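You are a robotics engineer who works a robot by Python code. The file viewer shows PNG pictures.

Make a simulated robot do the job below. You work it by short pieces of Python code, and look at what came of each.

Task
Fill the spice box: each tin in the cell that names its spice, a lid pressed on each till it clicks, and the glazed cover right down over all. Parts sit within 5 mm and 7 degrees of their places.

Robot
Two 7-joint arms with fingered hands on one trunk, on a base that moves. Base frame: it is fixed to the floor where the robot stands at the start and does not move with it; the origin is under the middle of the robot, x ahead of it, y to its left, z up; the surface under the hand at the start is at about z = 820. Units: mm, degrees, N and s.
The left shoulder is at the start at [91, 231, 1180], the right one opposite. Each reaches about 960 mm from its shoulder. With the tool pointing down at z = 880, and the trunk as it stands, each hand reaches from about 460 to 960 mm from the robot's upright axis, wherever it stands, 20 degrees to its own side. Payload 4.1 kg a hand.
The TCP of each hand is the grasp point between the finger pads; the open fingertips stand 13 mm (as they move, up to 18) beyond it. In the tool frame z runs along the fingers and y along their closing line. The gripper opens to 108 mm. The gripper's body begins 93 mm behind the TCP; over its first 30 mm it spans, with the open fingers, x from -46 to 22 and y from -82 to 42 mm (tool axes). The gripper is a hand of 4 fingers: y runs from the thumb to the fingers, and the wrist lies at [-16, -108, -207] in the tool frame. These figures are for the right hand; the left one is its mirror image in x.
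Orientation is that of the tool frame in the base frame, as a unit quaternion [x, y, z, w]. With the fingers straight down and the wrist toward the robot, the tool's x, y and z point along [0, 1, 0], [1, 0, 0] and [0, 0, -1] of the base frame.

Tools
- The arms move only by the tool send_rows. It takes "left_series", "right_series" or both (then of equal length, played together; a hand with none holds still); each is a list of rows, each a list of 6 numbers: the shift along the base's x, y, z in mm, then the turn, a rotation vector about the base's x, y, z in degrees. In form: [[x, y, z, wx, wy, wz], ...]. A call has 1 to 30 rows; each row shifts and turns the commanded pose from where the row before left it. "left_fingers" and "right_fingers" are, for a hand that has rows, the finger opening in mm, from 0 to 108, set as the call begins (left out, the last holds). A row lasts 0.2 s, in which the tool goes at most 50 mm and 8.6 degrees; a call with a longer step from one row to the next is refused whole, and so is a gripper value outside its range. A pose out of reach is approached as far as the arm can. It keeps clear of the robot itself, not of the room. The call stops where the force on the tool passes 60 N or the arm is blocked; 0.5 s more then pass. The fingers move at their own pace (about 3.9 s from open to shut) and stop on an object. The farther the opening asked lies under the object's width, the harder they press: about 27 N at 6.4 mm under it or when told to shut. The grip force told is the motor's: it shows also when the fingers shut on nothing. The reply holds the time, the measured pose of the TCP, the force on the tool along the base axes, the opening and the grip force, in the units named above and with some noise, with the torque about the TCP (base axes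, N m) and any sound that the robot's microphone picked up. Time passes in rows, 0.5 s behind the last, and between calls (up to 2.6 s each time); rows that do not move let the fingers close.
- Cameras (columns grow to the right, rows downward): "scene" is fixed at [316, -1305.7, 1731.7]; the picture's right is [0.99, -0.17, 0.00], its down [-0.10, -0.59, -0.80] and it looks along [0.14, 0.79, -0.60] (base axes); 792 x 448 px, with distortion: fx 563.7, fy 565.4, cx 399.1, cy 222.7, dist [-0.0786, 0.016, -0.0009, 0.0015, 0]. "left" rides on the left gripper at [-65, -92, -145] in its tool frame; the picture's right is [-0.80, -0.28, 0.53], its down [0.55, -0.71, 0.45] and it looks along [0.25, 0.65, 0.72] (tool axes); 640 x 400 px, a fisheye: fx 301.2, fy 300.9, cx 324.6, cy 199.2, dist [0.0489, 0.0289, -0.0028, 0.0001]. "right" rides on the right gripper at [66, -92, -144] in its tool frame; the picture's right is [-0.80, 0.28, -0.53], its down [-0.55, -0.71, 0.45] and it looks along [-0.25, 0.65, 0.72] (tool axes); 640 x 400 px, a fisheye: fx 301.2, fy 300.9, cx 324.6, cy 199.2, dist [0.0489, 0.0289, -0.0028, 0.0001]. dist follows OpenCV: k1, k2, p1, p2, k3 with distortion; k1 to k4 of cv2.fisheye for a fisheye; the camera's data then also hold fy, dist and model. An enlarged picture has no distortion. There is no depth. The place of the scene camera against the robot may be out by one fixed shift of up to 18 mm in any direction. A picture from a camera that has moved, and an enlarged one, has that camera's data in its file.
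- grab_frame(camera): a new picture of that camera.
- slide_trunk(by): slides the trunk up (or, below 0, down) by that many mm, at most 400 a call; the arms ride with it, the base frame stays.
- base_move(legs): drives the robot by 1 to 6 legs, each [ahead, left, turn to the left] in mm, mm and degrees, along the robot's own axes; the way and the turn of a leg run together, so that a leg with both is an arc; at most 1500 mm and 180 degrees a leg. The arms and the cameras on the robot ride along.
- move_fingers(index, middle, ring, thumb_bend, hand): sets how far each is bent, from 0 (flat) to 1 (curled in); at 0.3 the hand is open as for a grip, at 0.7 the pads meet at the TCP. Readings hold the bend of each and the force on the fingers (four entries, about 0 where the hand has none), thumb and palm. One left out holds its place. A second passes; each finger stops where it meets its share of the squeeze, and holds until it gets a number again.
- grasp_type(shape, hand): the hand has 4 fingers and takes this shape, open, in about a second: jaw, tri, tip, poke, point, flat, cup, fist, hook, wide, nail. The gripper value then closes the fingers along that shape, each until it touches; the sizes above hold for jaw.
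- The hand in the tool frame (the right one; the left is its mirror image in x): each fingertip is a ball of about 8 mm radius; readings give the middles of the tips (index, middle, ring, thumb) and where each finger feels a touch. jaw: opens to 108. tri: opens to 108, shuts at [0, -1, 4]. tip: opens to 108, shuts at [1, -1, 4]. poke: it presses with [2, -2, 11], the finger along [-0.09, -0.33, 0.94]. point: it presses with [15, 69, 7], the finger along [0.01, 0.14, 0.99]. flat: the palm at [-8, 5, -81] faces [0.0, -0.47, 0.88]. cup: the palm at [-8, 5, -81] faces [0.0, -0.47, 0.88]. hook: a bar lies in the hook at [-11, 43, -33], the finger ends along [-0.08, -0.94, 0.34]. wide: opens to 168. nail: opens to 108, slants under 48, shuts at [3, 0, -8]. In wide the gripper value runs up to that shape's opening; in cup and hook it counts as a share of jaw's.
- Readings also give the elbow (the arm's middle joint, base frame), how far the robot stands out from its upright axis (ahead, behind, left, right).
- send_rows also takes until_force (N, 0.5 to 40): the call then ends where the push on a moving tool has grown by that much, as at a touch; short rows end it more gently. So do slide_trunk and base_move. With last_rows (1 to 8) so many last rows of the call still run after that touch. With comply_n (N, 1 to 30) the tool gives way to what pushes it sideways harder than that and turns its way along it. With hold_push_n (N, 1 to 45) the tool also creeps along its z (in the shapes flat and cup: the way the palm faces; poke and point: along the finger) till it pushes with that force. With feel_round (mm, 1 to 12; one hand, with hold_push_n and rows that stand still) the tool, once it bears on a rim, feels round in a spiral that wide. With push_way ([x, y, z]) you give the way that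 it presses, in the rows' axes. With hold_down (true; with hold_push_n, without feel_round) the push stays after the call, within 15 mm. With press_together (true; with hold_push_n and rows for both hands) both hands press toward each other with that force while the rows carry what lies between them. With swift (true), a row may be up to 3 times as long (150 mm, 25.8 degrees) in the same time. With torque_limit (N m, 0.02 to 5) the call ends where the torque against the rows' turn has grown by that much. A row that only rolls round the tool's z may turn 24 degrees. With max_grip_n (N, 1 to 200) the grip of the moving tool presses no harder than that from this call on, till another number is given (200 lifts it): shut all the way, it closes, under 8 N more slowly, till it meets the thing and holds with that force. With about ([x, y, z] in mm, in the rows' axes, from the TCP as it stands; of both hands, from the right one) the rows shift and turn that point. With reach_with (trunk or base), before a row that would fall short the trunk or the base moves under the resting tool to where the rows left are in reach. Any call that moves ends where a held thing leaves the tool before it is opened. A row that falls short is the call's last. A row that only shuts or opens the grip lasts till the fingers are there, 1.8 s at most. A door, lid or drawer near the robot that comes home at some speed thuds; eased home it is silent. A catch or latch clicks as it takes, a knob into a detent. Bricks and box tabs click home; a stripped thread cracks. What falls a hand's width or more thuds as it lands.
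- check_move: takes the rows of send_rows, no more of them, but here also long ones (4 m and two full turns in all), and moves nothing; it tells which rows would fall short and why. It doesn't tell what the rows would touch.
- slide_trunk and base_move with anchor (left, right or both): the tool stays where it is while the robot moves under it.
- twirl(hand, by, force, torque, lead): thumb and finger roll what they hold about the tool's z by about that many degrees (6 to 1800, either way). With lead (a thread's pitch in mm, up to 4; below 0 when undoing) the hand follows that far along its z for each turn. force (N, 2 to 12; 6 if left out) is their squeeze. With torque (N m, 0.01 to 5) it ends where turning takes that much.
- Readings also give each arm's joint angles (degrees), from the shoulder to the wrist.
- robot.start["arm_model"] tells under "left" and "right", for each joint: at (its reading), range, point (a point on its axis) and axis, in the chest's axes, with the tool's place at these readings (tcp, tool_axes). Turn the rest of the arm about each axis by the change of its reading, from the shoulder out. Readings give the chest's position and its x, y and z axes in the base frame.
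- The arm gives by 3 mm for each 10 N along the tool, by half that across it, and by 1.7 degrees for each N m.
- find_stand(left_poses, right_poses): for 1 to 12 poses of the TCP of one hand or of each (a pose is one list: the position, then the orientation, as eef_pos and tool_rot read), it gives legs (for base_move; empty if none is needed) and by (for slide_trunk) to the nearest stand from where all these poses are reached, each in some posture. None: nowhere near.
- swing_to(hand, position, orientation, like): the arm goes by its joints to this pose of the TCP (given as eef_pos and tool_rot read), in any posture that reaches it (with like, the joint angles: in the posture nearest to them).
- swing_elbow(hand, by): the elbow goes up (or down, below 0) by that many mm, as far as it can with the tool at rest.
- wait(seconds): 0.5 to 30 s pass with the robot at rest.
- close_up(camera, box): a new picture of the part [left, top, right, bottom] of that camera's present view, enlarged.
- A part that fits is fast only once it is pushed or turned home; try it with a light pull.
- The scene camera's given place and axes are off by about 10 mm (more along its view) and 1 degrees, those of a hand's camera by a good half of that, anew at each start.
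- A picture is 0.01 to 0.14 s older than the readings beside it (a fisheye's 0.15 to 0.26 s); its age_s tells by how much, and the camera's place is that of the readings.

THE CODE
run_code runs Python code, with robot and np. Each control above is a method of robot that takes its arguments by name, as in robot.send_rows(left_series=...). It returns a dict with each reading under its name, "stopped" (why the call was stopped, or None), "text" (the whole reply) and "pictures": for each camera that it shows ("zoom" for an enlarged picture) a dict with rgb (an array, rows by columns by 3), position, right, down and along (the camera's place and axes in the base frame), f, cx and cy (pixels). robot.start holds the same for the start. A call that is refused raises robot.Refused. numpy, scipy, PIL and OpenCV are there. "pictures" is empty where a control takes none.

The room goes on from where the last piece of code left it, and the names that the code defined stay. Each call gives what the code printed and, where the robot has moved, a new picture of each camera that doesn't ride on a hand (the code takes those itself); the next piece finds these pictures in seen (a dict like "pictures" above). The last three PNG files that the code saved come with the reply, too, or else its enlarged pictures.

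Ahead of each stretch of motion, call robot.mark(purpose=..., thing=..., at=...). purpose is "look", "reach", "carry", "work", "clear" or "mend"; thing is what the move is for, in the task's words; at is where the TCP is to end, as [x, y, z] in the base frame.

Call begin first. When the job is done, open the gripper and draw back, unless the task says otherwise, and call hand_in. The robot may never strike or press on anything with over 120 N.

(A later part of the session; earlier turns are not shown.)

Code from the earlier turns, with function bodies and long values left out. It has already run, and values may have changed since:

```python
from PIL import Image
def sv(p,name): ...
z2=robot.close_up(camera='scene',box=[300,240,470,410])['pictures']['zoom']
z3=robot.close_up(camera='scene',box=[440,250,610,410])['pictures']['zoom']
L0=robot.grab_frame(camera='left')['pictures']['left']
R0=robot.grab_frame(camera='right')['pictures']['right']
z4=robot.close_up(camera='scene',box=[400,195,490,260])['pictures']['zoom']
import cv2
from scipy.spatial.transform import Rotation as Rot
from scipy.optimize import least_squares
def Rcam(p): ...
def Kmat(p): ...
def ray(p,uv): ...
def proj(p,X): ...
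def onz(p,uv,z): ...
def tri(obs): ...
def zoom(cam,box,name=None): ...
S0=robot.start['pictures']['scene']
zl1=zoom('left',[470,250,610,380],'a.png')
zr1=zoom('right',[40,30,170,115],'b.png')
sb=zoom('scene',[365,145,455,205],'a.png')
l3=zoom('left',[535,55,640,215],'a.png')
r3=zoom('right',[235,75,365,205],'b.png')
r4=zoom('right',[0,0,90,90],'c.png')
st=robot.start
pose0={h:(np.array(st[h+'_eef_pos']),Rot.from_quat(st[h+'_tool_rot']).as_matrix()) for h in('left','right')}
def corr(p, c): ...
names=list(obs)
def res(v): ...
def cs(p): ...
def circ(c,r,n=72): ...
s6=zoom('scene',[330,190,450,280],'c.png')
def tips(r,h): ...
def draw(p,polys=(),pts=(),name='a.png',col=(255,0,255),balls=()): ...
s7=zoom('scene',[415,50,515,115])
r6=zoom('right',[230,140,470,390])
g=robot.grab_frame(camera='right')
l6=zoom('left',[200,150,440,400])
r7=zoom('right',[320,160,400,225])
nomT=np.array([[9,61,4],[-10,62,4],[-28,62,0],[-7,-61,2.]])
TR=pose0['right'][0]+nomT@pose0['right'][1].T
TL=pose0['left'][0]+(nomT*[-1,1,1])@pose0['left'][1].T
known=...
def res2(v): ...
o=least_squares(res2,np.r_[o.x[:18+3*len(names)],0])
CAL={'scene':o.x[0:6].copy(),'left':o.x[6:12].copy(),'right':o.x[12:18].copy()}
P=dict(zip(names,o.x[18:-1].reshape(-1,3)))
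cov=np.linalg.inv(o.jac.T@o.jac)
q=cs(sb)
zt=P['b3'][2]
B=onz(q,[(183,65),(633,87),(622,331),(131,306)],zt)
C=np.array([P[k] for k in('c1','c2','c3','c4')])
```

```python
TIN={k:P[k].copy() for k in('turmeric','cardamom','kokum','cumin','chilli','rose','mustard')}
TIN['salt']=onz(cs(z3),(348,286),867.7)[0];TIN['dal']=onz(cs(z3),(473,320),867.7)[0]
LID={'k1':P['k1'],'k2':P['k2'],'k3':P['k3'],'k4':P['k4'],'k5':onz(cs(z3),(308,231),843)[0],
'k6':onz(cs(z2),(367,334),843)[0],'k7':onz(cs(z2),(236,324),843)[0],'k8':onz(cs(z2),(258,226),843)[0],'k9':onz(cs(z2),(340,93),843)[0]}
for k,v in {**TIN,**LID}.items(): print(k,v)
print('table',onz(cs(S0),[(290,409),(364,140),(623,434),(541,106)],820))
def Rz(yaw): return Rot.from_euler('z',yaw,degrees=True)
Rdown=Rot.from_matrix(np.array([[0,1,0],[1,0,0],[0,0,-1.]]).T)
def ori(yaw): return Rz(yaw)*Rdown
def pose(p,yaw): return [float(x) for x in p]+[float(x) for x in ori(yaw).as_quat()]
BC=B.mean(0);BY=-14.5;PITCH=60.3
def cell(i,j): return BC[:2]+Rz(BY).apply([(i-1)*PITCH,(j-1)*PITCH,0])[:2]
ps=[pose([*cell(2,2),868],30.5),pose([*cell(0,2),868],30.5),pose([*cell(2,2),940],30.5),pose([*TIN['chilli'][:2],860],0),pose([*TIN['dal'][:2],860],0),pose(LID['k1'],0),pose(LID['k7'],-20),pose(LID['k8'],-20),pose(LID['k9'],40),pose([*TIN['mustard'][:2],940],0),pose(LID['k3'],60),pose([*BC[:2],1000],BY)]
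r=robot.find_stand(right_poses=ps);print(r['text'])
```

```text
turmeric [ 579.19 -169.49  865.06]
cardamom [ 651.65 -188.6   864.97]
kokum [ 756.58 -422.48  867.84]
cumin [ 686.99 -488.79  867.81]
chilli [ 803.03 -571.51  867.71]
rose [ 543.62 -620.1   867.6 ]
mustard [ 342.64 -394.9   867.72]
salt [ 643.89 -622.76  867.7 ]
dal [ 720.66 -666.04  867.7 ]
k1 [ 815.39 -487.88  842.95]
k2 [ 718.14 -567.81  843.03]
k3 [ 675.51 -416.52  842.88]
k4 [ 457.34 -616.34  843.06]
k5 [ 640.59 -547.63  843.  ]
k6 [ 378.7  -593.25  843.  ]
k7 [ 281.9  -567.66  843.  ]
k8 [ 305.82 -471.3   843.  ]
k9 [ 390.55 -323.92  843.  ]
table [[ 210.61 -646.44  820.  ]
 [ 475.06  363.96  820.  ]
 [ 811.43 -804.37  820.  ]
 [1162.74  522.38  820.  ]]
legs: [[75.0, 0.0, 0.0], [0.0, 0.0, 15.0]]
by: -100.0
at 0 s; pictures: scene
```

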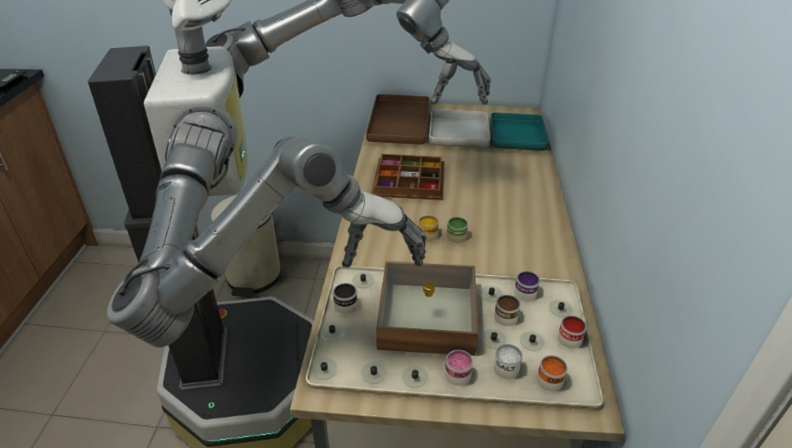

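```python
AM=st['arm_model']
def rodr(a,t):
    K=np.array([[0,-a[2],a[1]],[a[2],0,-a[0]],[-a[1],a[0],0]]);return np.eye(3)+np.sin(t)*K+(1-np.cos(t))*K@K
AMn={h:dict(at=np.array(m['at']),pt=np.array(m['point']),ax=np.array(m['axis'])/np.linalg.norm(m['axis'],axis=1)[:,None],rng=np.array(m['range']),tcp=np.array(m['tcp']),R=np.array(m['tool_axes']).T) for h,m in AM.items()}
def fk(h,q):
    m=AMn[h];R=np.eye(3);t=np.zeros(3);pts=[];axs=[]
    for i in range(7):
        p=R@m['pt'][i]+t;a=R@m['ax'][i];pts.append(p);axs.append(a)
        Q=rodr(a,np.radians(q[i]-m['at'][i]));R=Q@R;t=Q@(t-p)+p
    return R@m['tcp']+t,R@m['R'],np.array(pts),np.array(axs)
def ik(h,p,Rm,q0,it=60,null=0.1):
    m=AMn[h];q=np.array(q0,float);mid=m['rng'].mean(1);hr=(m['rng'][:,1]-m['rng'][:,0])/2
    for k in range(it):
        x,R,pts,axs=fk(h,q)
        e=np.r_[(p-x)/300,Rot.from_matrix(Rm@R.T).as_rotvec()]
        J=np.r_[np.cross(axs,x-pts).T/300,axs.T]
        Ji=J.T@np.linalg.inv(J@J.T+1e-3*np.eye(6))
        g=-((q-mid)/hr)**5*null*(k<it-8)
        dq=Ji@e+(np.eye(7)-Ji@J)@g
        n=np.abs(dq).max()
        if n>0.3: dq*=0.3/n
        q=np.clip(q+np.degrees(dq),m['rng'][:,0],m['rng'][:,1])
    return q,np.linalg.norm(e[:3])*300+np.degrees(np.linalg.norm(e[3:]))*3,np.minimum(q-m['rng'][:,0],m['rng'][:,1]-q).min(),pts
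def tochest(p,Rr,stand):
    c=np.array([stand[0]+3.5,stand[1]-3.4,1153.3+stand[3]]);Rc=Rz(stand[2]).as_matrix()
    return Rc.T@(np.array(p)-c),Rc.T@Rr.as_matrix()
tests=[([*cell(2,2),868],30.5),([*cell(0,2),868],30.5),([*cell(0,0),940],30.5),([*TIN['chilli'][:2],860],0),([*TIN['dal'][:2],860],-10),(LID['k1'],0),(LID['k7'],-15),(LID['k8'],-15),([*LID['k8'][:2],960],-15),(LID['k9'],50),([*TIN['mustard'][:2],960],0),(LID['k3'],60),(LID['k5'],60),([*BC[:2],1000],BY),([*BC[:2],915],BY)]
q0=np.array(st['right_joint angles'])
import time;t0=time.time()
for stand in [(0,0,0,0),(0,0,0,-100),(0,-100,0,0),(0,-100,0,-100),(0,-170,0,-50),(40,-120,0,-50),(0,-200,15,-50),(0,-150,15,-50),(0,-100,15,-50),(0,0,15,-50),(0,-100,25,-50)]:
    out=[]
    for p,y in tests:
        a,b=tochest(p,ori(y),stand);q,e,m,_=ik('right',a,b,q0);out.append(round(m) if e<2 else -round(e))
    print(stand,out)
print(time.time()-t0)
print(onz(cs(S0),[(312,327),(272,297),(157,400),(215,430)],300))
```

```text
(0, 0, 0, 0) [40, 36, 13, 45, 58, 57, 3, -81, -148, -14, -186, 45, 36, -438, -487]
(0, 0, 0, -100) [-465, -448, -231, 50, 52, 52, -11, -146, -105, -52, -135, 39, 31, -395, -430]
(0, -100, 0, 0) [27, 26, -435, 58, 57, 57, -110, -200, -328, -89, -335, 50, 44, -572, -622]
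(0, -100, 0, -100) [-593, -588, -374, 50, 50, 49, -176, -326, -226, -149, -240, 45, 39, -525, -563]
(0, -170, 0, -50) [-710, -720, -501, 51, 50, 50, -277, -231, -396, -148, -363, 44, 46, -636, -687]
(40, -120, 0, -50) [-628, -646, -422, 52, 50, 50, -230, -368, -379, -216, -409, 38, 44, -553, -607]
(0, -200, 15, -50) [-584, -602, -394, 51, 41, 49, -377, -285, -614, -264, -529, 32, 36, -532, -568]
(0, -150, 15, -50) [-517, -532, -320, 55, 47, 52, -255, -393, -399, -245, -443, 35, 42, -463, -498]
(0, -100, 15, -50) [38, -462, -246, 56, 54, 54, -156, -326, -294, -203, -342, 39, 42, -392, -429]
(0, 0, 15, -50) [35, 20, -94, 56, 55, 57, 1, -136, -134, -82, -182, 44, 34, -248, -288]
(0, -100, 25, -50) [35, 27, -132, 55, 46, 52, -126, -320, -258, -224, -316, 36, 36, -276, -312]
2.307365894317627
[[ 240.81   39.19  300.  ]
 [ 104.9   206.8   300.  ]
 [-241.61 -186.58  300.  ]
 [ -57.68 -316.62  300.  ]]
at 0 s; pictures: none, as the robot has not moved
```

```python
def ik(h,p,Rm,q0,w=0.02):
    m=AMn[h];mid=m['rng'].mean(1);hr=(m['rng'][:,1]-m['rng'][:,0])/2;q0=np.clip(q0,m['rng'][:,0]+.1,m['rng'][:,1]-.1)
    def f(q):
        x,R,pts,axs=fk(h,q)
        return np.r_[(x-p)/300,Rot.from_matrix(R@Rm.T).as_rotvec(),w*((q-mid)/hr)**3]
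    def jac(q):
        x,R,pts,axs=fk(h,q)
        return np.r_[np.r_[np.cross(axs,x-pts).T/300,axs.T]*np.pi/180,np.diag(3*w*((q-mid)/hr)**2/hr)]
    o=least_squares(f,q0,jac,bounds=(m['rng'][:,0],m['rng'][:,1]),max_nfev=40)
    q=o.x;e=o.fun
    return q,np.linalg.norm(e[:3])*300+np.degrees(np.linalg.norm(e[3:6]))*3,np.minimum(q-m['rng'][:,0],m['rng'][:,1]-q).min(),fk(h,q)[2]
t0=time.time()
for stand in [(0,0,0,0),(0,0,0,-100),(0,0,0,100),(0,-100,0,0),(0,-100,0,100),(-30,-60,0,50),(0,0,15,0),(0,-60,15,50),(0,-100,25,0),(50,0,15,0)]:
    out=[]
    a,b=tochest([650,-300,950],ori(15),stand);qm=ik('right',a,b,q0)[0]
    for p,y in tests:
        q=qm
        for s_ in(.5,1):
            a,b=tochest(np.array([650,-300,950])*(1-s_)+s_*np.array(p),ori(15*(1-s_)+s_*y),stand);q,e,m,pts=ik('right',a,b,q)
        out.append(round(m) if e<2 else -round(e))
        if stand==(0,0,0,0): print(np.round(p),y,np.round(q),np.round(pts[3]))
    print(stand,out)
print(time.time()-t0)
```

```text
[654. 145. 868.] 30.5 [ 78.  21. -81.  92.  45. -63.  67.] [ 464. -247.  -58.]
[537. 175. 868.] 30.5 [ 82.  19. -89. 109.  40. -72.  87.] [ 468. -229.  -37.]
[507.  58. 940.] 30.5 [ 86.  39. -88. 132.  44. -73.  90.] [ 454. -345.   34.]
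[ 803. -572.  860.] 0 [ 56.  54. -41.  47.  71. -53.  -1.] [ 363. -484.  -76.]
[ 721. -666.  860.] -10 [ 44.  67. -40.  61.  72. -51.  11.] [ 281. -554.  -71.]
[ 815. -488.  843.] 0 [ 55.  54. -50.  60.  65. -51.  17.] [ 361. -482.  -86.]
[ 282. -568.  843.] -15 [  56.  129. -123.  125.  -46.  -13.  145.] [ -23. -567.  168.]
[ 306. -471.  843.] -15 [ 10. 122. -81. 142. -30. -36. 138.] [  62. -577.  180.]
[ 306. -471.  960.] -15 [ 17. 146. -77. 144. -37. -15. 156.] [  15. -478.  295.]
[ 391. -324.  843.] 50 [-10.  87. -15. 144.  66. -41.   5.] [  68. -620.  -27.]
[ 343. -395.  960.] 0 [ -1. 147. -51. 144. -49. -16. 170.] [  88. -465.  309.]
[ 676. -417.  843.] 60 [ 43.  64. -36.  82.  99. -66. -45.] [ 289. -543.  -90.]
[ 641. -548.  843.] 60 [ 40.  68. -29.  67. 106. -75. -63.] [ 265. -561.  -80.]
[ 580.  102. 1000.] -14.5 [112.  25. -98. 111.  73. -81. 126.] [ 442. -205.  173.]
[580. 102. 915.] -14.5 [101.  21. -99. 109.  62. -83. 130.] [ 465. -204.   93.]
(0, 0, 0, 0) [44, 35, 12, 45, 59, 58, 18, 2, 0, -7, -2, 49, 40, 33, 32]
(0, 0, 0, -100) [48, 31, 11, 51, 59, 59, 4, 0, -72, 0, -69, 45, 36, 34, 33]
(0, 0, 0, 100) [38, 37, 18, 25, 47, 44, 8, 12, 1, 17, 0, 51, 42, 31, 28]
(0, -100, 0, 0) [29, 28, 24, 64, 63, 63, 1, -60, -142, 0, -157, 51, 48, 33, 30]
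(0, -100, 0, 100) [24, 23, 30, 56, 71, 59, 11, 0, -71, 8, -78, 59, 51, 29, 25]
(-30, -60, 0, 50) [31, 31, 26, 39, 59, 48, 13, -6, -17, 6, -20, 53, 45, 34, 32]
(0, 0, 15, 0) [37, 23, 1, 62, 65, 69, -13, 5, -49, 10, -29, 50, 40, 20, 22]
(0, -60, 15, 50) [48, 35, 10, 70, 61, 66, 0, 1, -27, 7, -51, 48, 47, 29, 27]
(0, -100, 25, 0) [41, 29, 5, 55, 36, 53, -7, -21, -82, 1, -93, 38, 37, 27, 27]
(50, 0, 15, 0) [29, 16, -21, 66, 58, 57, -29, 0, -61, -4, -50, 43, 47, 13, 15]
3.6577670574188232
at 0 s; pictures: none, as the robot has not moved
```

```python
def reach(p,y,stand=(0,0,0,0),h='right',start=([600,-300,950],30)):
    a,b=tochest(start[0],ori(start[1]),stand);q=ik(h,a,b,np.array(st[h+'_joint angles']))[0]
    for s_ in(.33,.66,1):
        a,b=tochest(np.array(start[0])*(1-s_)+s_*np.array(p),ori(start[1]*(1-s_)+s_*y),stand);q,e,m,pts=ik(h,a,b,q)
    return round(m) if e<2 else -round(e)
for stand in[(0,0,0,0),(0,0,0,80),(0,0,-14,0),(-40,30,0,0)]:
  print(stand)
  for n,p in [('mustard',TIN['mustard']),('k7',LID['k7']),('k8',LID['k8']),('k9',LID['k9']),('k6',LID['k6']),('chilli',TIN['chilli']),('c00',cell(0,0)),('c22',cell(2,2))]:
    print(n,[[reach([*p[:2],z],y,stand) for y in(-15,15,30,45,60,76,95)] for z in(845,950)])
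```

```text
(0, 0, 0, 0)
mustard [[-4, 5, 11, 11, 4, 8, 13], [-98, 2, -38, -11, 0, 7, 12]]
k7 [[18, 10, 17, 20, 16, 15, 18], [-3, 8, 14, 19, 24, 20, 16]]
k8 [[2, 15, 13, 13, 12, 16, 20], [0, -27, -3, 4, 9, 14, 17]]
k9 [[-26, -8, 0, 0, 1, 6, 11], [-111, -86, -43, -20, 0, 4, 9]]
k6 [[25, 21, 23, 12, 38, 35, 30], [11, 20, 26, 32, 20, 17, 23]]
chilli [[51, 22, -25, -50, -75, -100, -127], [57, 35, -16, -41, -67, -93, -120]]
c00 [[21, 18, 18, 19, 20, 23, 29], [16, 12, 12, 13, 15, 19, 25]]
c22 [[33, 40, 42, 44, 44, 43, 39], [35, 45, 47, 48, 48, 47, 43]]
(0, 0, 0, 80)
mustard [[1, 10, 16, 22, 8, 13, 17], [-56, 4, 9, 12, 3, 8, 12]]
k7 [[7, 21, 27, 0, 27, 32, 35], [14, 9, 18, 17, 19, 17, 19]]
k8 [[10, 12, -24, 11, 18, 20, 24], [1, 13, 13, 14, 11, 15, 19]]
k9 [[0, 5, 8, 12, 7, 11, 16], [-33, -26, -9, -23, 0, 5, 10]]
k6 [[32, -4, 29, 39, 44, 39, 34], [22, 24, 27, 17, 37, 33, 29]]
chilli [[40, -18, -40, -65, -89, -114, -139], [54, 28, -21, -46, -72, -97, -124]]
c00 [[19, 26, 26, 26, 27, 30, 35], [20, 16, 16, 17, 19, 22, 27]]
c22 [[29, 35, 38, 39, 39, 38, 34], [34, 42, 44, 45, 45, 44, 40]]
(0, 0, -14, 0)
mustard [[-17, 0, 2, 4, 8, 13, 18], [-76, -46, -22, 1, 6, 11, 16]]
k7 [[14, 22, 18, 25, 29, 34, 35], [2, 11, 16, 22, 23, 33, 28]]
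k8 [[0, 5, 6, 10, 15, 19, 23], [-56, -2, 3, 8, 14, 18, 22]]
k9 [[0, 0, 2, 3, 7, 12, 18], [-60, -41, -23, -2, 4, 10, 16]]
k6 [[19, 26, 32, 38, 43, 36, 30], [15, 24, 30, 36, 38, 31, 25]]
chilli [[-12, -42, -64, -88, -113, -139, -166], [-3, -33, -55, -80, -105, -131, -159]]
c00 [[28, 29, 28, 29, 31, 35, 42], [27, 23, 23, 24, 27, 31, 38]]
c22 [[14, 22, 25, 26, 25, 22, 14], [20, 27, 29, 30, 30, 27, 20]]
(-40, 30, 0, 0)
mustard [[-4, 12, 17, 18, 13, 17, 22], [0, -15, -6, 5, 10, 16, 21]]
k7 [[21, 17, 22, 15, 10, 31, 28], [9, 10, 12, 15, 20, 19, 19]]
k8 [[8, 16, 8, 15, 20, 25, 29], [3, 13, 6, 12, 18, 23, 26]]
k9 [[0, 1, 4, 5, 10, 15, 20], [-62, -11, 0, 3, 7, 13, 19]]
k6 [[31, 31, 38, 44, 39, 33, 26], [19, 24, 27, 36, 32, 27, 20]]
chilli [[-15, -48, -70, -95, -120, -145, -171], [-6, -39, -62, -87, -112, -138, -165]]
c00 [[24, 21, 21, 22, 24, 28, 34], [19, 15, 16, 17, 20, 24, 31]]
c22 [[35, 42, 44, 45, 45, 43, 38], [36, 47, 49, 50, 49, 47, 42]]
at 0 s; pictures: none, as the robot has not moved
```

```python
CMD={h:[pose0[h][0].copy(),ori(0)] for h in('left','right')}
LAST=st;LOG=[]
def blend(pts,rad):
    pts=[np.array(p,float) for p in pts];out=[pts[0]]
    for i in range(1,len(pts)-1):
        a,b,c=pts[i-1:i+2];la=np.linalg.norm(b-a);lc=np.linalg.norm(c-b)
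        r=rad[i-1] if hasattr(rad,'__len__') else rad
        r1,r2=(r if hasattr(r,'__len__') else (r,r))
        r1=min(r1,la*(1 if i==1 else .5));r2=min(r2,lc*(1 if i==len(pts)-2 else .5))
        p0=b+(a-b)/max(la,1e-6)*r1;p2=b+(c-b)/max(lc,1e-6)*r2
        for t in np.linspace(0,1,20): out.append((1-t)**2*p0+2*t*(1-t)*b+t*t*p2)
    out.append(pts[-1]);return np.array(out)
def plan(h,wps,R1=None,rad=40,vmax=42,acc=9,n=None,rot=(0.0,1.0),wmax=7.5):
    p0,R0_=CMD[h]
    if R1 is None: R1=R0_
    elif not isinstance(R1,Rot): R1=ori(R1)
    L=blend([p0]+list(wps),rad);s=np.r_[0,np.cumsum(np.linalg.norm(np.diff(L,axis=0),axis=1))];D=s[-1]
    rv=(R1*R0_.inv()).as_rotvec(degrees=True)
    for N in ([n] if n else range(1,31)):
        ok=False
        for ramp in range(max(1,min(6,(N+1)//2)),0,-1):
            k=np.arange(N);v=np.minimum(np.minimum(k+.7,N-k-.3),ramp);u=np.r_[0,np.cumsum(v)/v.sum()]
            w=np.clip((u-rot[0])/(rot[1]-rot[0]),0,1)
            if D*np.diff(u).max()<=vmax and D/v.sum()<=acc and np.linalg.norm(rv)*np.diff(w).max()<=wmax: ok=True;break
        if ok:break
    assert ok,'no plan'
    Pp=np.c_[[np.interp(u*D,s,L[:,k]) for k in range(3)]].T
    return np.c_[np.diff(Pp,axis=0),np.outer(np.diff(w),rv)]
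def meas(r,h='right'): return np.array(r[h+'_eef_pos']),Rot.from_quat(r[h+'_tool_rot'])
def show(r,h='right'):
    p,R=meas(r,h)
    print('t',r['time'],h,'pos',p,'d',p-CMD[h][0],'drot',(R*CMD[h][1].inv()).as_rotvec(degrees=True),'F',r[h+'_force'],'T',r[h+'_ft_torque'],'w',r[h+'_gripper_width'],'grip',r[h+'_finger_force'],'stopped',r['stopped'])
    ex={k:v for k,v in r.items() if k not in st}
    if ex: print('   ',ex)
def send(right=None,left=None,**kw):
    global LAST
    a={}
    for h,rows in(('right',right),('left',left)):
        if rows is not None: a[h+'_series']=np.round(np.array(rows,float),3).tolist()
    r=robot.send_rows(**a,**kw);LAST=r
    for h,rows in(('right',right),('left',left)):
        if rows is not None:
            for x in np.array(rows,float):
                CMD[h][0]=CMD[h][0]+x[:3];CMD[h][1]=Rot.from_rotvec(x[3:],degrees=True)*CMD[h][1]
            show(r,h)
    LOG.append(({k:v for k,v in r.items() if k!='pictures'},CMD['right'][0].copy(),CMD['right'][1]))
    return r
def mark(purpose,thing,at): robot.mark(purpose=purpose,thing=thing,at=[float(round(x,1)) for x in at])
YD=30.5
pre=np.r_[TIN['kokum'][:2],905]
rr=plan('right',[np.r_[pre[:2],985],pre],YD,rad=[(150,70)],n=17,rot=(0,.85))
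rl=plan('left',[[690,360,985]],-60,n=17)
print(len(rr),np.abs(rr).max(0),np.abs(rl).max(0))
print(robot.check_move(left_series=rl.tolist(),right_series=rr.tolist())['text'])
a,b=tochest([690,360,985],ori(-60),(0,0,0,0));print(ik('left',a,b,np.array(st['left_joint angles'])))
```

```text
17 [35.2  11.68 20.47  0.    0.    3.15] [ 1.75 37.16 14.11  0.    0.    5.26]
left hand would fall short: row 10, 11, 12, 13, 14, 15, 16 (row 10: joint 7 at its end (1 is at the shoulder); short by 28.0 mm and 4.0 degrees; another posture of the arm reaches the last pose; with reach_with the robot looks for a place from which the rows are in reach)
left fingertips at the last pose, as now bent (base frame): [[711.0, 304.0, 983.0], [728.0, 312.0, 983.0], [743.0, 321.0, 987.0], [664.0, 417.0, 985.0]]
right fingertips at the last pose, as now bent (base frame): [[804.0, -383.0, 903.0], [815.0, -399.0, 903.0], [824.0, -414.0, 907.0], [707.0, -458.0, 905.0]]
(array([ 120.58,   69.3 , -147.  ,  101.33,  -93.78,    1.19, -172.  ]), np.float64(155.73366739097105), np.float64(7.202061169664375e-11), array([[ 66.3 , 168.2 ,   0.1 ],
       [ 84.9 , 232.2 ,  31.4 ],
       [145.43, 308.27,  92.54],
       [311.92, 480.54, 216.88],
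       [404.87, 468.41, 158.96],
       [512.34, 364.32, -20.66],
       [549.39, 348.78, -58.26]]))
at 0 s; pictures: scene
```

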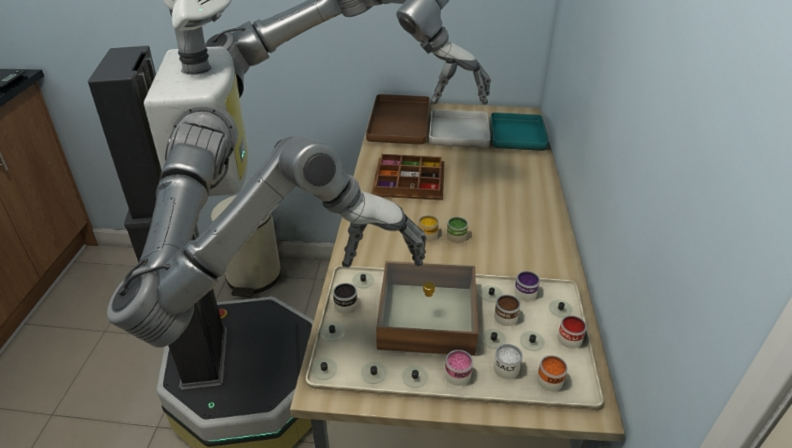

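```python
def camrel(p,h,ps): 
    return ps[1].T@(p['position']-ps[0]),ps[1].T@Rcam(p)
CR={'left':camrel(L0,'left',pose0['left']),'right':camrel(R0,'right',pose0['right'])};print(CR)
def virt(h,p,R):
    q=dict(L0 if h=='left' else R0);M=R.as_matrix();q['position']=np.array(p)+M@CR[h][0];q['right'],q['down'],q['along']=(M@CR[h][1]).T;return q
for p,y in[([690,380,1000],-30),([620,400,1000],-20),([560,420,1000],-10),([560,420,1000],-25),([690,380,1050],-40),([760,380,1000],-45),([600,400,1080],-30),([520,420,1000],0)]:
    rl=plan('left',[p],y,n=17)
    print(p,y,robot.check_move(left_series=rl.tolist())['text'].split('\n')[0])
    print('   ',np.round(proj(virt('left',p,ori(y)),[[*cell(i,j),900] for i in(0,2) for j in(0,2)])).tolist())
```

```text
{'left': (array([ -64.99,  -92.31, -145.76]), array([[-0.8 ,  0.55,  0.25],
       [-0.28, -0.71,  0.65],
       [ 0.53,  0.45,  0.72]])), 'right': (array([  64.66,  -89.82, -145.58]), array([[-0.8 , -0.55, -0.25],
       [ 0.28, -0.71,  0.65],
       [-0.53,  0.45,  0.72]]))}
[690, 380, 1000] -30 left hand would fall short: row 12, 13, 14, 15, 16, 17 (row 12: joint 7 at its end (1 is at the shoulder); short by 6.0 mm and 1.0 degrees; another posture of the arm reaches the last pose; with reach_with the robot looks for a place from which the rows are in reach)
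    [[690.0, 69.0], [647.0, 154.0], [581.0, 32.0], [530.0, 98.0]]
[620, 400, 1000] -20 left hand would fall short: row 15, 16 (row 15: joint 7 at its end (1 is at the shoulder); short by 16.0 mm and 1.0 degrees; another posture of the arm reaches the last pose; with reach_with the robot looks for a place from which the rows are in reach)
    [[677.0, 70.0], [611.0, 141.0], [578.0, 25.0], [513.0, 79.0]]
[560, 420, 1000] -10 every row is in reach
    [[680.0, 67.0], [597.0, 123.0], [592.0, 15.0], [517.0, 59.0]]
[560, 420, 1000] -25 left hand would fall short: row 14, 15, 16, 17 (row 14: joint 7 at its end (1 is at the shoulder); short by 10.0 mm and 3.0 degrees; another posture of the arm reaches the last pose; with reach_with the robot looks for a place from which the rows are in reach)
    [[597.0, 32.0], [540.0, 94.0], [513.0, 7.0], [456.0, 57.0]]
[690, 380, 1050] -40 left hand would fall short: row 11, 12, 13, 14, 15, 16 (row 11: joint 7 at its end (1 is at the shoulder); short by 13.0 mm and 1.0 degrees; another posture of the arm reaches the last pose; with reach_with the robot looks for a place from which the rows are in reach)
    [[626.0, 76.0], [600.0, 153.0], [534.0, 56.0], [499.0, 119.0]]
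[760, 380, 1000] -45 left hand would fall short: row 10, 11, 12, 13, 14, 15, 16, 17 (row 10: joint 7 at its end (1 is at the shoulder); short by 11.0 mm and 1.0 degrees; another posture of the arm reaches the last pose; with reach_with the robot looks for a place from which the rows are in reach)
    [[669.0, 32.0], [664.0, 112.0], [563.0, 19.0], [540.0, 85.0]]
[600, 400, 1080] -30 left hand would fall short: row 13, 14, 15, 16, 17 (row 13: joint 7 at its end (1 is at the shoulder); short by 25.0 mm and 2.0 degrees; another posture of the arm reaches the last pose; with reach_with the robot looks for a place from which the rows are in reach)
    [[597.0, 92.0], [550.0, 157.0], [519.0, 63.0], [472.0, 117.0]]
Traceback (most recent call last):
  File "code16", line 8, in <module>
    rl=plan('left',[p],y,n=17)
  File "code15", line 27, in plan
    assert ok,'no plan'
           ^^
AssertionError: no plan
at 0 s; pictures: scene
```

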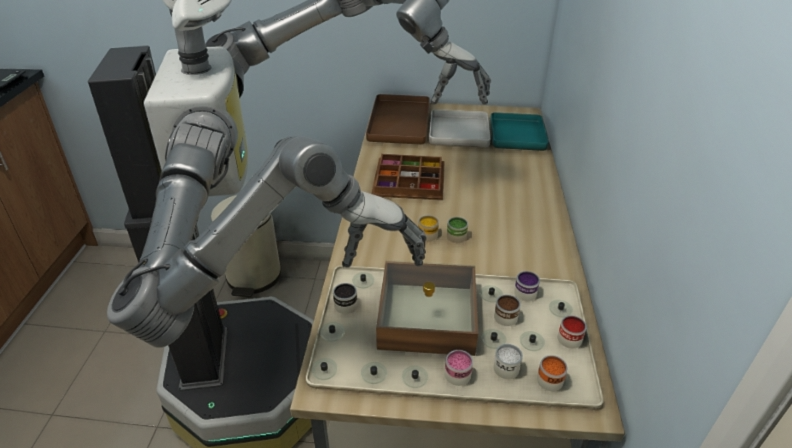

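```python
ch=np.array(st['chest position']);ql=np.array(st['left_joint angles'])
def track(h,q,rows,p,R,stand=(0,0,0,0)):
    mm=99
    for x in rows:
        p=p+x[:3];R=Rot.from_rotvec(x[3:],degrees=True)*R
        q,e,m,pts=ik(h,*tochest(p,R,stand),q);mm=min(mm,m if e<2 else -e)
    return q,mm,pts
cands=[]
for p in([620,370,1020],[660,370,1020],[620,370,1060]):
  for y in(0,-15):
    for rx,ry in((-20,0),(-20,-20),(-30,-25),(-35,-10)):
        R=Rot.from_rotvec([rx,ry,0],degrees=True)*ori(y)
        rl=plan('left',[p],R,n=17);q,mm,pts=track('left',ql,np.array([rl[:6].sum(0),rl[6:9].sum(0),rl[9:12].sum(0),rl[12:].sum(0)]),*CMD['left'])
        v=virt('left',p,R)
        print(p,y,rx,ry,round(mm),np.round(q),np.round(v['position']),np.round(proj(v,[[*cell(i,j),900] for i in(0,2) for j in(0,2)])).astype(int).tolist())
```

```text
[620, 370, 1020] 0 -20 0 17 [  44.   85.  -36.   95.  -85.   55. -155.] [ 528.  359. 1179.] [[663, 272], [573, 303], [608, 185], [527, 202]]
[620, 370, 1020] 0 -20 -20 31 [  63.   99.  -70.  108. -101.   19. -134.] [ 480.  352. 1139.] [[724, 300], [619, 340], [646, 218], [557, 242]]
[620, 370, 1020] 0 -30 -25 23 [  20.   92.  -26.  105.  -89.   15. -149.] [ 470.  374. 1127.] [[697, 345], [597, 375], [624, 267], [539, 281]]
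[620, 370, 1020] 0 -35 -10 13 [  19.   72.   -5.   95.  -86.   52. -159.] [ 502.  395. 1159.] [[629, 335], [546, 355], [578, 256], [504, 262]]
[620, 370, 1020] -15 -20 0 -11 [  32.   71.  -10.   92.  -90.   68. -172.] [ 514.  383. 1170.] [[634, 213], [563, 260], [563, 152], [495, 183]]
[620, 370, 1020] -15 -20 -20 -7 [  18.   81.  -11.  103.  -90.   36. -172.] [ 469.  376. 1126.] [[695, 217], [615, 277], [605, 171], [532, 211]]
[620, 370, 1020] -15 -30 -25 24 [ 103.   98. -120.  106. -140.  -10.  -96.] [ 461.  395. 1109.] [[685, 265], [606, 316], [598, 221], [526, 252]]
[620, 370, 1020] -15 -35 -10 -27 [  19.   61.    6.   95.  -90.   61. -172.] [ 490.  416. 1142.] [[622, 280], [553, 317], [554, 224], [487, 245]]
[660, 370, 1020] 0 -20 0 14 [  52.   81.  -42.   87.  -84.   55. -158.] [ 568.  359. 1179.] [[687, 304], [597, 339], [631, 208], [549, 229]]
[660, 370, 1020] 0 -20 -20 32 [  66.   94.  -73.  101.  -96.   20. -140.] [ 520.  352. 1139.] [[761, 332], [653, 379], [676, 238], [583, 265]]
[660, 370, 1020] 0 -30 -25 19 [  28.   85.  -29.   98.  -89.   20. -153.] [ 510.  374. 1127.] [[731, 375], [630, 414], [651, 287], [564, 305]]
[660, 370, 1020] 0 -35 -10 10 [  28.   70.  -11.   88.  -86.   52. -162.] [ 542.  395. 1159.] [[652, 365], [569, 391], [599, 278], [523, 287]]
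[660, 370, 1020] -15 -20 0 -20 [  39.   71.  -19.   86.  -90.   65. -172.] [ 554.  383. 1170.] [[664, 234], [595, 286], [589, 167], [522, 202]]
[660, 370, 1020] -15 -20 -20 -12 [  29.   80.  -22.   97.  -90.   34. -172.] [ 509.  376. 1126.] [[736, 233], [659, 301], [636, 180], [562, 224]]
[660, 370, 1020] -15 -30 -25 26 [ 103.   92. -120.   98. -138.  -13.  -96.] [ 501.  395. 1109.] [[725, 280], [649, 339], [628, 230], [555, 266]]
[660, 370, 1020] -15 -35 -10 -34 [  26.   62.   -1.   90.  -90.   58. -172.] [ 530.  416. 1142.] [[651, 299], [585, 342], [578, 238], [513, 262]]
[620, 370, 1060] 0 -20 0 18 [  48.   86.  -35.   94.  -83.   59. -154.] [ 528.  359. 1219.] [[641, 288], [556, 315], [595, 204], [517, 222]]
[620, 370, 1060] 0 -20 -20 32 [  57.  100.  -58.  107.  -93.   25. -140.] [ 480.  352. 1179.] [[704, 326], [602, 363], [636, 245], [551, 267]]
[620, 370, 1060] 0 -30 -25 23 [  17.   90.  -15.  105.  -89.   24. -149.] [ 470.  374. 1167.] [[676, 371], [579, 400], [613, 293], [531, 307]]
[620, 370, 1060] 0 -35 -10 15 [  23.   75.   -4.   95.  -85.   55. -157.] [ 502.  395. 1199.] [[608, 352], [527, 371], [564, 275], [492, 282]]
[620, 370, 1060] -15 -20 0 -6 [  35.   70.   -7.   90.  -90.   74. -172.] [ 514.  383. 1210.] [[619, 234], [550, 279], [556, 174], [490, 205]]
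[620, 370, 1060] -15 -20 -20 -4 [  20.   79.   -5.  102.  -90.   44. -172.] [ 469.  376. 1166.] [[685, 248], [607, 306], [603, 198], [533, 238]]
[620, 370, 1060] -15 -30 -25 -17 [  13.   71.    3.  103.  -90.   40. -172.] [ 461.  395. 1149.] [[675, 297], [597, 347], [595, 248], [525, 280]]
[620, 370, 1060] -15 -35 -10 -18 [  23.   60.    9.   94.  -90.   67. -172.] [ 490.  416. 1182.] [[607, 303], [539, 340], [546, 246], [481, 268]]
at 0 s; pictures: none, as the robot has not moved
```

```python
for p,y,rx,ry in[([580,365,970],0,-25,10),([590,365,980],3,-30,0),([590,365,970],8,-32,10),([600,365,1000],0,-25,0)]:
    R=Rot.from_rotvec([rx,ry,0],degrees=True)*ori(y);rl=plan('left',[p],R,n=17);v=virt('left',p,R)
    print(p,y,rx,ry,np.round(v['position']),np.round(proj(v,[[*cell(i,j),900] for i in(0,2) for j in(0,2)])).astype(int).tolist())
    print('  ',robot.check_move(left_series=rl.tolist(),right_series=rr.tolist())['text'].split('\n')[:2])
```

```text
[580, 365, 970] 0 -25 10 [ 516.  371. 1143.] [[624, 224], [539, 245], [574, 138], [494, 144]]
   ['every row is in reach', 'left fingertips at the last pose, as now bent (base frame): [[638.0, 354.0, 962.0], [638.0, 371.0, 954.0], [638.0, 389.0, 950.0], [517.0, 374.0, 978.0]]']
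[590, 365, 980] 3 -30 0 [ 501.  377. 1141.] [[630, 276], [543, 291], [582, 191], [503, 193]]
   ['every row is in reach', 'left fingertips at the last pose, as now bent (base frame): [[650.0, 359.0, 982.0], [650.0, 376.0, 972.0], [649.0, 393.0, 966.0], [527.0, 368.0, 978.0]]']
[590, 365, 970] 8 -32 10 [ 537.  380. 1146.] [[614, 278], [532, 285], [583, 184], [505, 177]]
   ['every row is in reach', 'left fingertips at the last pose, as now bent (base frame): [[648.0, 361.0, 959.0], [646.0, 377.0, 949.0], [643.0, 394.0, 943.0], [527.0, 367.0, 981.0]]']
[600, 365, 1000] 0 -25 0 [ 508.  368. 1160.] [[640, 267], [552, 291], [587, 183], [507, 194]]
   ['every row is in reach', 'left fingertips at the last pose, as now bent (base frame): [[659.0, 356.0, 1002.0], [660.0, 374.0, 994.0], [660.0, 392.0, 990.0], [537.0, 372.0, 997.0]]']
at 0 s; pictures: scene
```

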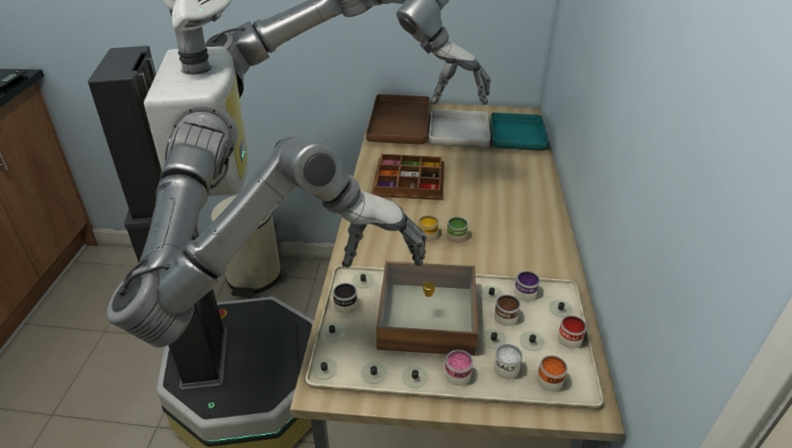

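```python
RL=Rot.from_rotvec([-30,0,0],degrees=True)*ori(3);rl=plan('left',[[585,365,980]],RL,n=17)
mark('reach','kokum tin',np.r_[TIN['kokum'][:2],869])
r=robot.grasp_type(shape='tri',hand='right');print(r['right_fingertips'],r['right_bend'])
r=send(right=rr,left=rl,right_fingers=70)
print(r['text'])
R1=robot.grab_frame(camera='right')['pictures']['right'];L1=robot.grab_frame(camera='left')['pictures']['left']
def cr(p): return corr(p,CAL['right'])
def cl(p): return corr(p,CAL['left'])
draw(cr(R1),polys=[circ(v,26.3) for v in TIN.values()],balls=tips(r,'right'),name='a.png')
draw(cl(L1),polys=[B],name='b.png')
r1=r
```

```text
[[10.8, 60.6, 4.2], [-10.2, 61.6, 3.2], [-27.1, -7.4, -57.7], [-7.0, -61.2, 1.6]] [0.3, 0.3, 0.94, 0.31]
t 5.4 right pos [ 754.5 -421.2  907.2] d [-2.08  1.28  2.2 ] drot [0.16 0.04 0.01] F [0.3, -0.9, -0.3] T [0.02, -0.03, 0.0] w 70.8 grip 0.1 stopped None
    {"left joints allow a turn about the tool's z of": [0.0, -350.0], "right joints allow a turn about the tool's z of": [150.0, -50.0]}
t 5.4 left pos [583.3 366.5 981.8] d [-1.7  1.5  1.8] drot [ 0.16 -0.16 -0.11] F [-0.7, -0.8, 0.1] T [0.0, 0.01, -0.01] w 108.0 grip 0.1 stopped None
    {"left joints allow a turn about the tool's z of": [0.0, -350.0], "right joints allow a turn about the tool's z of": [150.0, -50.0]}
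time: 5.4
left_eef_pos: [583.3, 366.5, 981.8]
left_tool_rot: [0.666, 0.7, -0.186, 0.178]
left_force: [-0.7, -0.8, 0.1]
left_ft_torque: [0.0, 0.01, -0.01]
left_gripper_width: 108.0
left_finger_force: 0.1
left_shape: jaw
left_bend: [0.3, 0.3, 0.3, 0.3]
left_finger forces: [0.0, 0.0, 0.0, 0.0, 0.0, 0.0]
left_fingertips: [[-9.1, 61.3, 3.9], [10.8, 62.0, 4.3], [27.7, 61.8, -0.9], [6.6, -60.7, 1.9]]
left_joint angles: [51.4, 96.9, -63.6, 102.2, -63.5, 31.2, -161.4]
left_elbow: [170.2, 606.9, 1225.9]
right_eef_pos: [754.5, -421.2, 907.2]
right_tool_rot: [0.496, 0.868, 0.001, -0.001]
right_force: [0.3, -0.9, -0.3]
right_ft_torque: [0.02, -0.03, 0.0]
right_gripper_width: 70.8
right_finger_force: 0.1
right_shape: tri
right_bend: [0.44, 0.44, 0.95, 0.43]
right_finger forces: [0.1, 0.0, 0.0, 0.1, 0.1, 0.0]
right_fingertips: [[9.6, 42.0, 3.9], [-10.1, 42.5, 4.4], [-26.7, -7.9, -60.6], [-4.5, -42.8, 3.2]]
right_joint angles: [48.1, 57.6, -30.0, 79.4, 75.7, -67.1, -10.6]
right_elbow: [329.2, -518.5, 1056.8]
left joints allow a turn about the tool's z of: [0.0, -350.0]
right joints allow a turn about the tool's z of: [150.0, -50.0]
trunk travel left (down, up): [-659.0, 281.0]
robot x, y, heading: [-1.3, -2.0, -0.3]
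stands out: [830.0, 289.0, 679.0, 596.0]
chest position: [5.0, 1.0, 1153.3]
chest axes: [[1.0, 0.0, -0.0037], [0.0, 1.0, -0.0002], [0.0037, 0.0002, 1.0]]
at 5 s; pictures: scene, a.png, b.png
```

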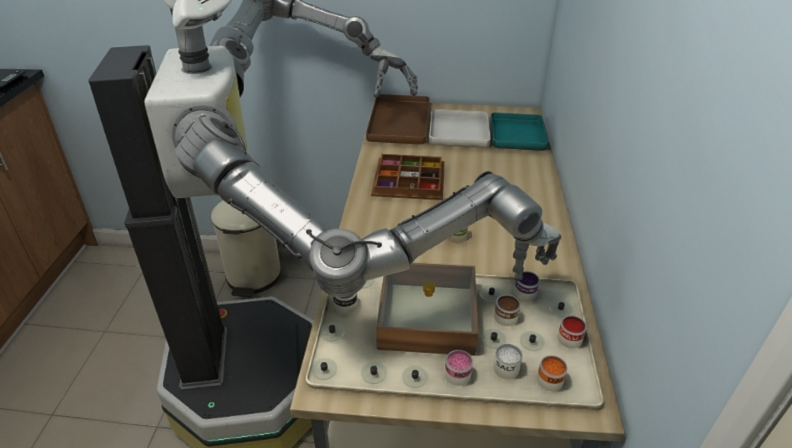

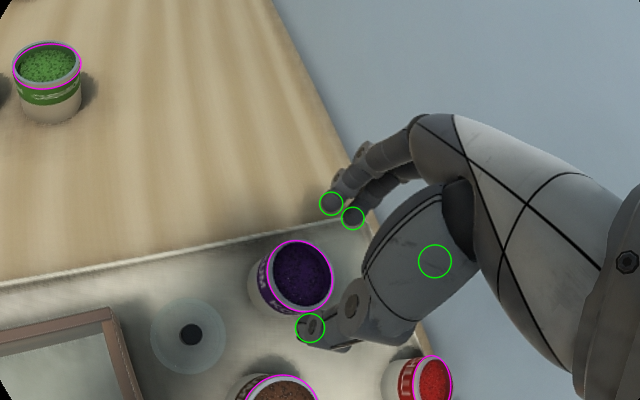

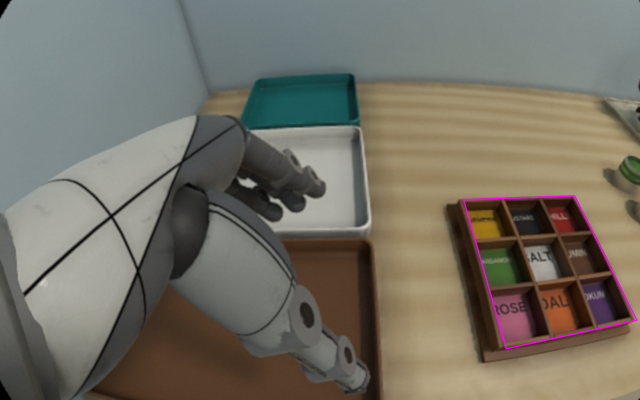

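```python
from scipy.ndimage import map_coordinates,gaussian_filter
from scipy.optimize import minimize
def show(r,h='right'):
    p,R=meas(r,h)
    print('t',r['time'],h,'pos',p,'d',p-CMD[h][0],'drot',(R*CMD[h][1].inv()).as_rotvec(degrees=True),'F',r[h+'_force'],'T',r[h+'_ft_torque'],'w',r[h+'_gripper_width'],'grip',r[h+'_finger_force'],'stopped',r['stopped'])
    ex={k:v for k,v in r.items() if k not in st and 'joints allow' not in k}
    if ex: print('   ',ex)
def cc(cam,p): return corr(p,CAL[cam])
def frame(cam): return robot.grab_frame(camera=cam)['pictures'][cam]
def snap(cam,X,size,fr=None):
    fr=fr or frame(cam);X=np.array(X,float)
    uv=proj(cc(cam,fr),np.r_[circ(X,size,16),[X+[0,0,size*.6],X-[0,0,size*.6]]])
    H,W=fr['rgb'].shape[:2];lo=np.maximum(uv.min(0),0);hi=np.minimum(uv.max(0),[W,H])
    if (hi-lo).min()<12: return None
    p=zoom(cam,[lo[0],lo[1],hi[0],hi[1]]);p['cam']=cam;return p
def ortho(q,c,half,res=0.2,yaw=0):
    n=int(2*half/res)+1;g=(np.arange(n)-(n-1)/2)*res;gx,gy=np.meshgrid(g,-g)
    X=np.array(c,float)+Rz(yaw).apply(np.c_[gx.ravel(),gy.ravel(),np.zeros(n*n)])
    uv=proj(q,X).reshape(n,n,2).astype(np.float32)
    return cv2.remap(q['rgb'],uv[...,0],uv[...,1],cv2.INTER_LINEAR,borderMode=cv2.BORDER_REPLICATE)
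def fitring(q,c,radii=(23,26.25),search=6,ds=0.04,res=0.2,cap=6,ang=None,sig=1.5):
    half=max(radii)+search+4;im=ortho(q,c,half,res);n=im.shape[0];m=(n-1)/2
    f=np.sqrt(im.astype(float))*16
    gx=gaussian_filter(f,(sig,sig,0),order=(0,1,0));gy=-gaussian_filter(f,(sig,sig,0),order=(1,0,0))
    A,Bq,Cq=(gx*gx).sum(2),(gx*gy).sum(2),(gy*gy).sum(2)
    t=np.linspace(0,2*np.pi,120,endpoint=False) if ang is None else np.radians(np.linspace(ang[0],ang[1],90))
    ct=np.tile(np.cos(t),len(radii));stn=np.tile(np.sin(t),len(radii));rr_=np.repeat(radii,len(t))
    def sc_(V):
        V=np.atleast_2d(V);x=V[:,0:1]+V[:,2:3]*rr_*ct;y=V[:,1:2]+V[:,2:3]*rr_*stn;co=[m-y/res,m+x/res]
        a,b,c_=[map_coordinates(M,co,order=1) for M in(A,Bq,Cq)]
        gr=np.sqrt(np.maximum(a*ct*ct+2*b*ct*stn+c_*stn*stn,0));gt=np.sqrt(np.maximum(a+c_-gr*gr,0))
        return np.log1p(np.maximum(gr-gt,0)/cap).mean(1)
    g=np.arange(-search,search+.01,.4);V=np.array([(a,b,s_) for a in g for b in g for s_ in np.arange(1-ds,1+ds+1e-6,0.01)])
    v=V[np.argmax(sc_(V))]
    o=minimize(lambda v:-sc_([v[0],v[1],1+v[2]/25 if ds else 1])[0],[v[0],v[1],(v[2]-1)*25],method='Nelder-Mead',options=dict(xatol=.01,fatol=1e-5,initial_simplex=np.array([v[0],v[1],(v[2]-1)*25])+np.r_[[[0,0,0]],np.eye(3)*.2]))
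    v=o.x;s_=1+v[2]/25 if ds else 1
    for r_ in radii:
        for tt in t[::3]: cv2.circle(im,(int(round(m+(v[0]+s_*r_*np.cos(tt))/res)),int(round(m-(v[1]+s_*r_*np.sin(tt))/res))),1,(255,0,255),-1)
    return np.array(c,float)+[v[0],v[1],0],s_,-o.fun,im
def montage(ims,name,cols=3,sz=360):
    ims=[cv2.resize(i,(sz,int(sz*i.shape[0]/i.shape[1])),interpolation=cv2.INTER_AREA) for i in ims];hh=max(i.shape[0] for i in ims)
    cols=min(cols,len(ims));M=np.zeros((hh*((len(ims)+cols-1)//cols),sz*cols,3),np.uint8)
    for k,i in enumerate(ims): M[k//cols*hh:k//cols*hh+i.shape[0],k%cols*sz:(k%cols+1)*sz]=i
    Image.fromarray(M).save(name)
OBS=[] # (name,cam,picture without pixels,uv,distance from size)
def lite(p): return {k:v for k,v in p.items() if k!='rgb'}
def obsring(name,cam,p,c,store=True,**kw):
    q=cc(cam,p);X,s_,sc_,im=fitring(q,c,**kw)
    if store: OBS.append((name,cam,lite(p),proj(q,X)[0],np.linalg.norm(X-q['position'])/s_))
    print(name,cam,X,'d',(X-c)[:2],'scale %.3f score %.2f'%(s_,sc_));return X,im
ims=[]
for n,cam,p in[('turmeric','scene',z4),('cardamom','scene',z4),('turmeric','left',zl1),('cardamom','left',zl1),('turmeric','right',zr1),('cardamom','right',zr1),('kokum','scene',z3),('kokum','left',l3),('kokum','right',r3),('cumin','scene',z3),('cumin','right',r3),('chilli','scene',z3),('chilli','right',r3),('rose','scene',z3),('rose','right',r6),('salt','scene',z3),('dal','scene',z3),('mustard','scene',z2),('mustard','right',R0)]:
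    ims.append(obsring(n,cam,p,TIN[n])[1])
Z1={}
for n in('kokum','cardamom','cumin','chilli'):
    Z1[n]=snap('right',TIN[n],36);ims.append(obsring(n,'right',Z1[n],TIN[n])[1])
montage(ims,'a.png',6,220)
lb=zoom('left',[440,185,640,370],'b.png')
sv(Z1['kokum'],'c.png')
print(camrel(R1,'right',(meas(r1)[0],meas(r1)[1].as_matrix()))[0],Z1['kokum']['position'],R1['position'])
```

```text
turmeric scene [ 579.07 -169.47  865.06] d [-0.12  0.02] scale 0.998 score 0.81
cardamom scene [ 651.88 -188.53  864.97] d [0.23 0.07] scale 1.007 score 0.82
turmeric left [ 580.23 -168.66  865.06] d [1.04 0.82] scale 1.004 score 1.67
cardamom left [ 652.92 -187.63  864.97] d [1.27 0.97] scale 1.004 score 1.58
turmeric right [ 580.16 -169.72  865.06] d [ 0.98 -0.24] scale 1.000 score 0.89
cardamom right [ 652.85 -188.72  864.97] d [ 1.21 -0.12] scale 1.008 score 0.88
kokum scene [ 757.25 -421.48  867.84] d [0.67 1.  ] scale 1.004 score 0.73
kokum left [ 756.74 -422.2   867.84] d [0.15 0.28] scale 1.003 score 1.09
kokum right [ 758.35 -422.82  867.84] d [ 1.77 -0.34] scale 1.011 score 1.01
cumin scene [ 687.58 -487.69  867.81] d [0.59 1.09] scale 1.003 score 0.82
cumin right [ 688.71 -489.41  867.81] d [ 1.72 -0.62] scale 1.010 score 1.11
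chilli scene [ 803.69 -571.39  867.71] d [0.66 0.11] scale 1.001 score 0.86
chilli right [ 804.73 -573.12  867.71] d [ 1.7  -1.62] scale 1.009 score 0.88
rose scene [ 543.46 -621.49  867.6 ] d [-0.16 -1.39] scale 1.015 score 0.69
rose right [ 544.67 -623.92  867.6 ] d [ 1.05 -3.82] scale 1.014 score 0.71
salt scene [ 644.11 -623.16  867.7 ] d [ 0.22 -0.41] scale 1.010 score 0.41
dal scene [ 721.08 -666.16  867.7 ] d [ 0.42 -0.13] scale 1.007 score 0.82
mustard scene [ 341.89 -392.81  867.72] d [-0.74  2.09] scale 1.001 score 0.94
mustard right [ 343.16 -394.46  867.72] d [0.52 0.44] scale 1.009 score 1.19
kokum right [ 758.74 -422.69  867.84] d [ 2.16 -0.2 ] scale 1.042 score 1.06
cardamom right [ 651.05 -183.97  864.97] d [-0.6   4.63] scale 1.031 score 0.98
cumin right [ 687.68 -491.09  867.81] d [ 0.69 -2.3 ] scale 1.036 score 0.74
chilli right [ 806.59 -576.64  867.71] d [ 3.56 -5.14] scale 1.046 score 0.70
[  64.72  -90.13 -146.59] [ 644.1 -411.6 1053.9] [ 644.1 -411.6 1053.9]
at 5 s; pictures: a.png, b.png, c.png
```

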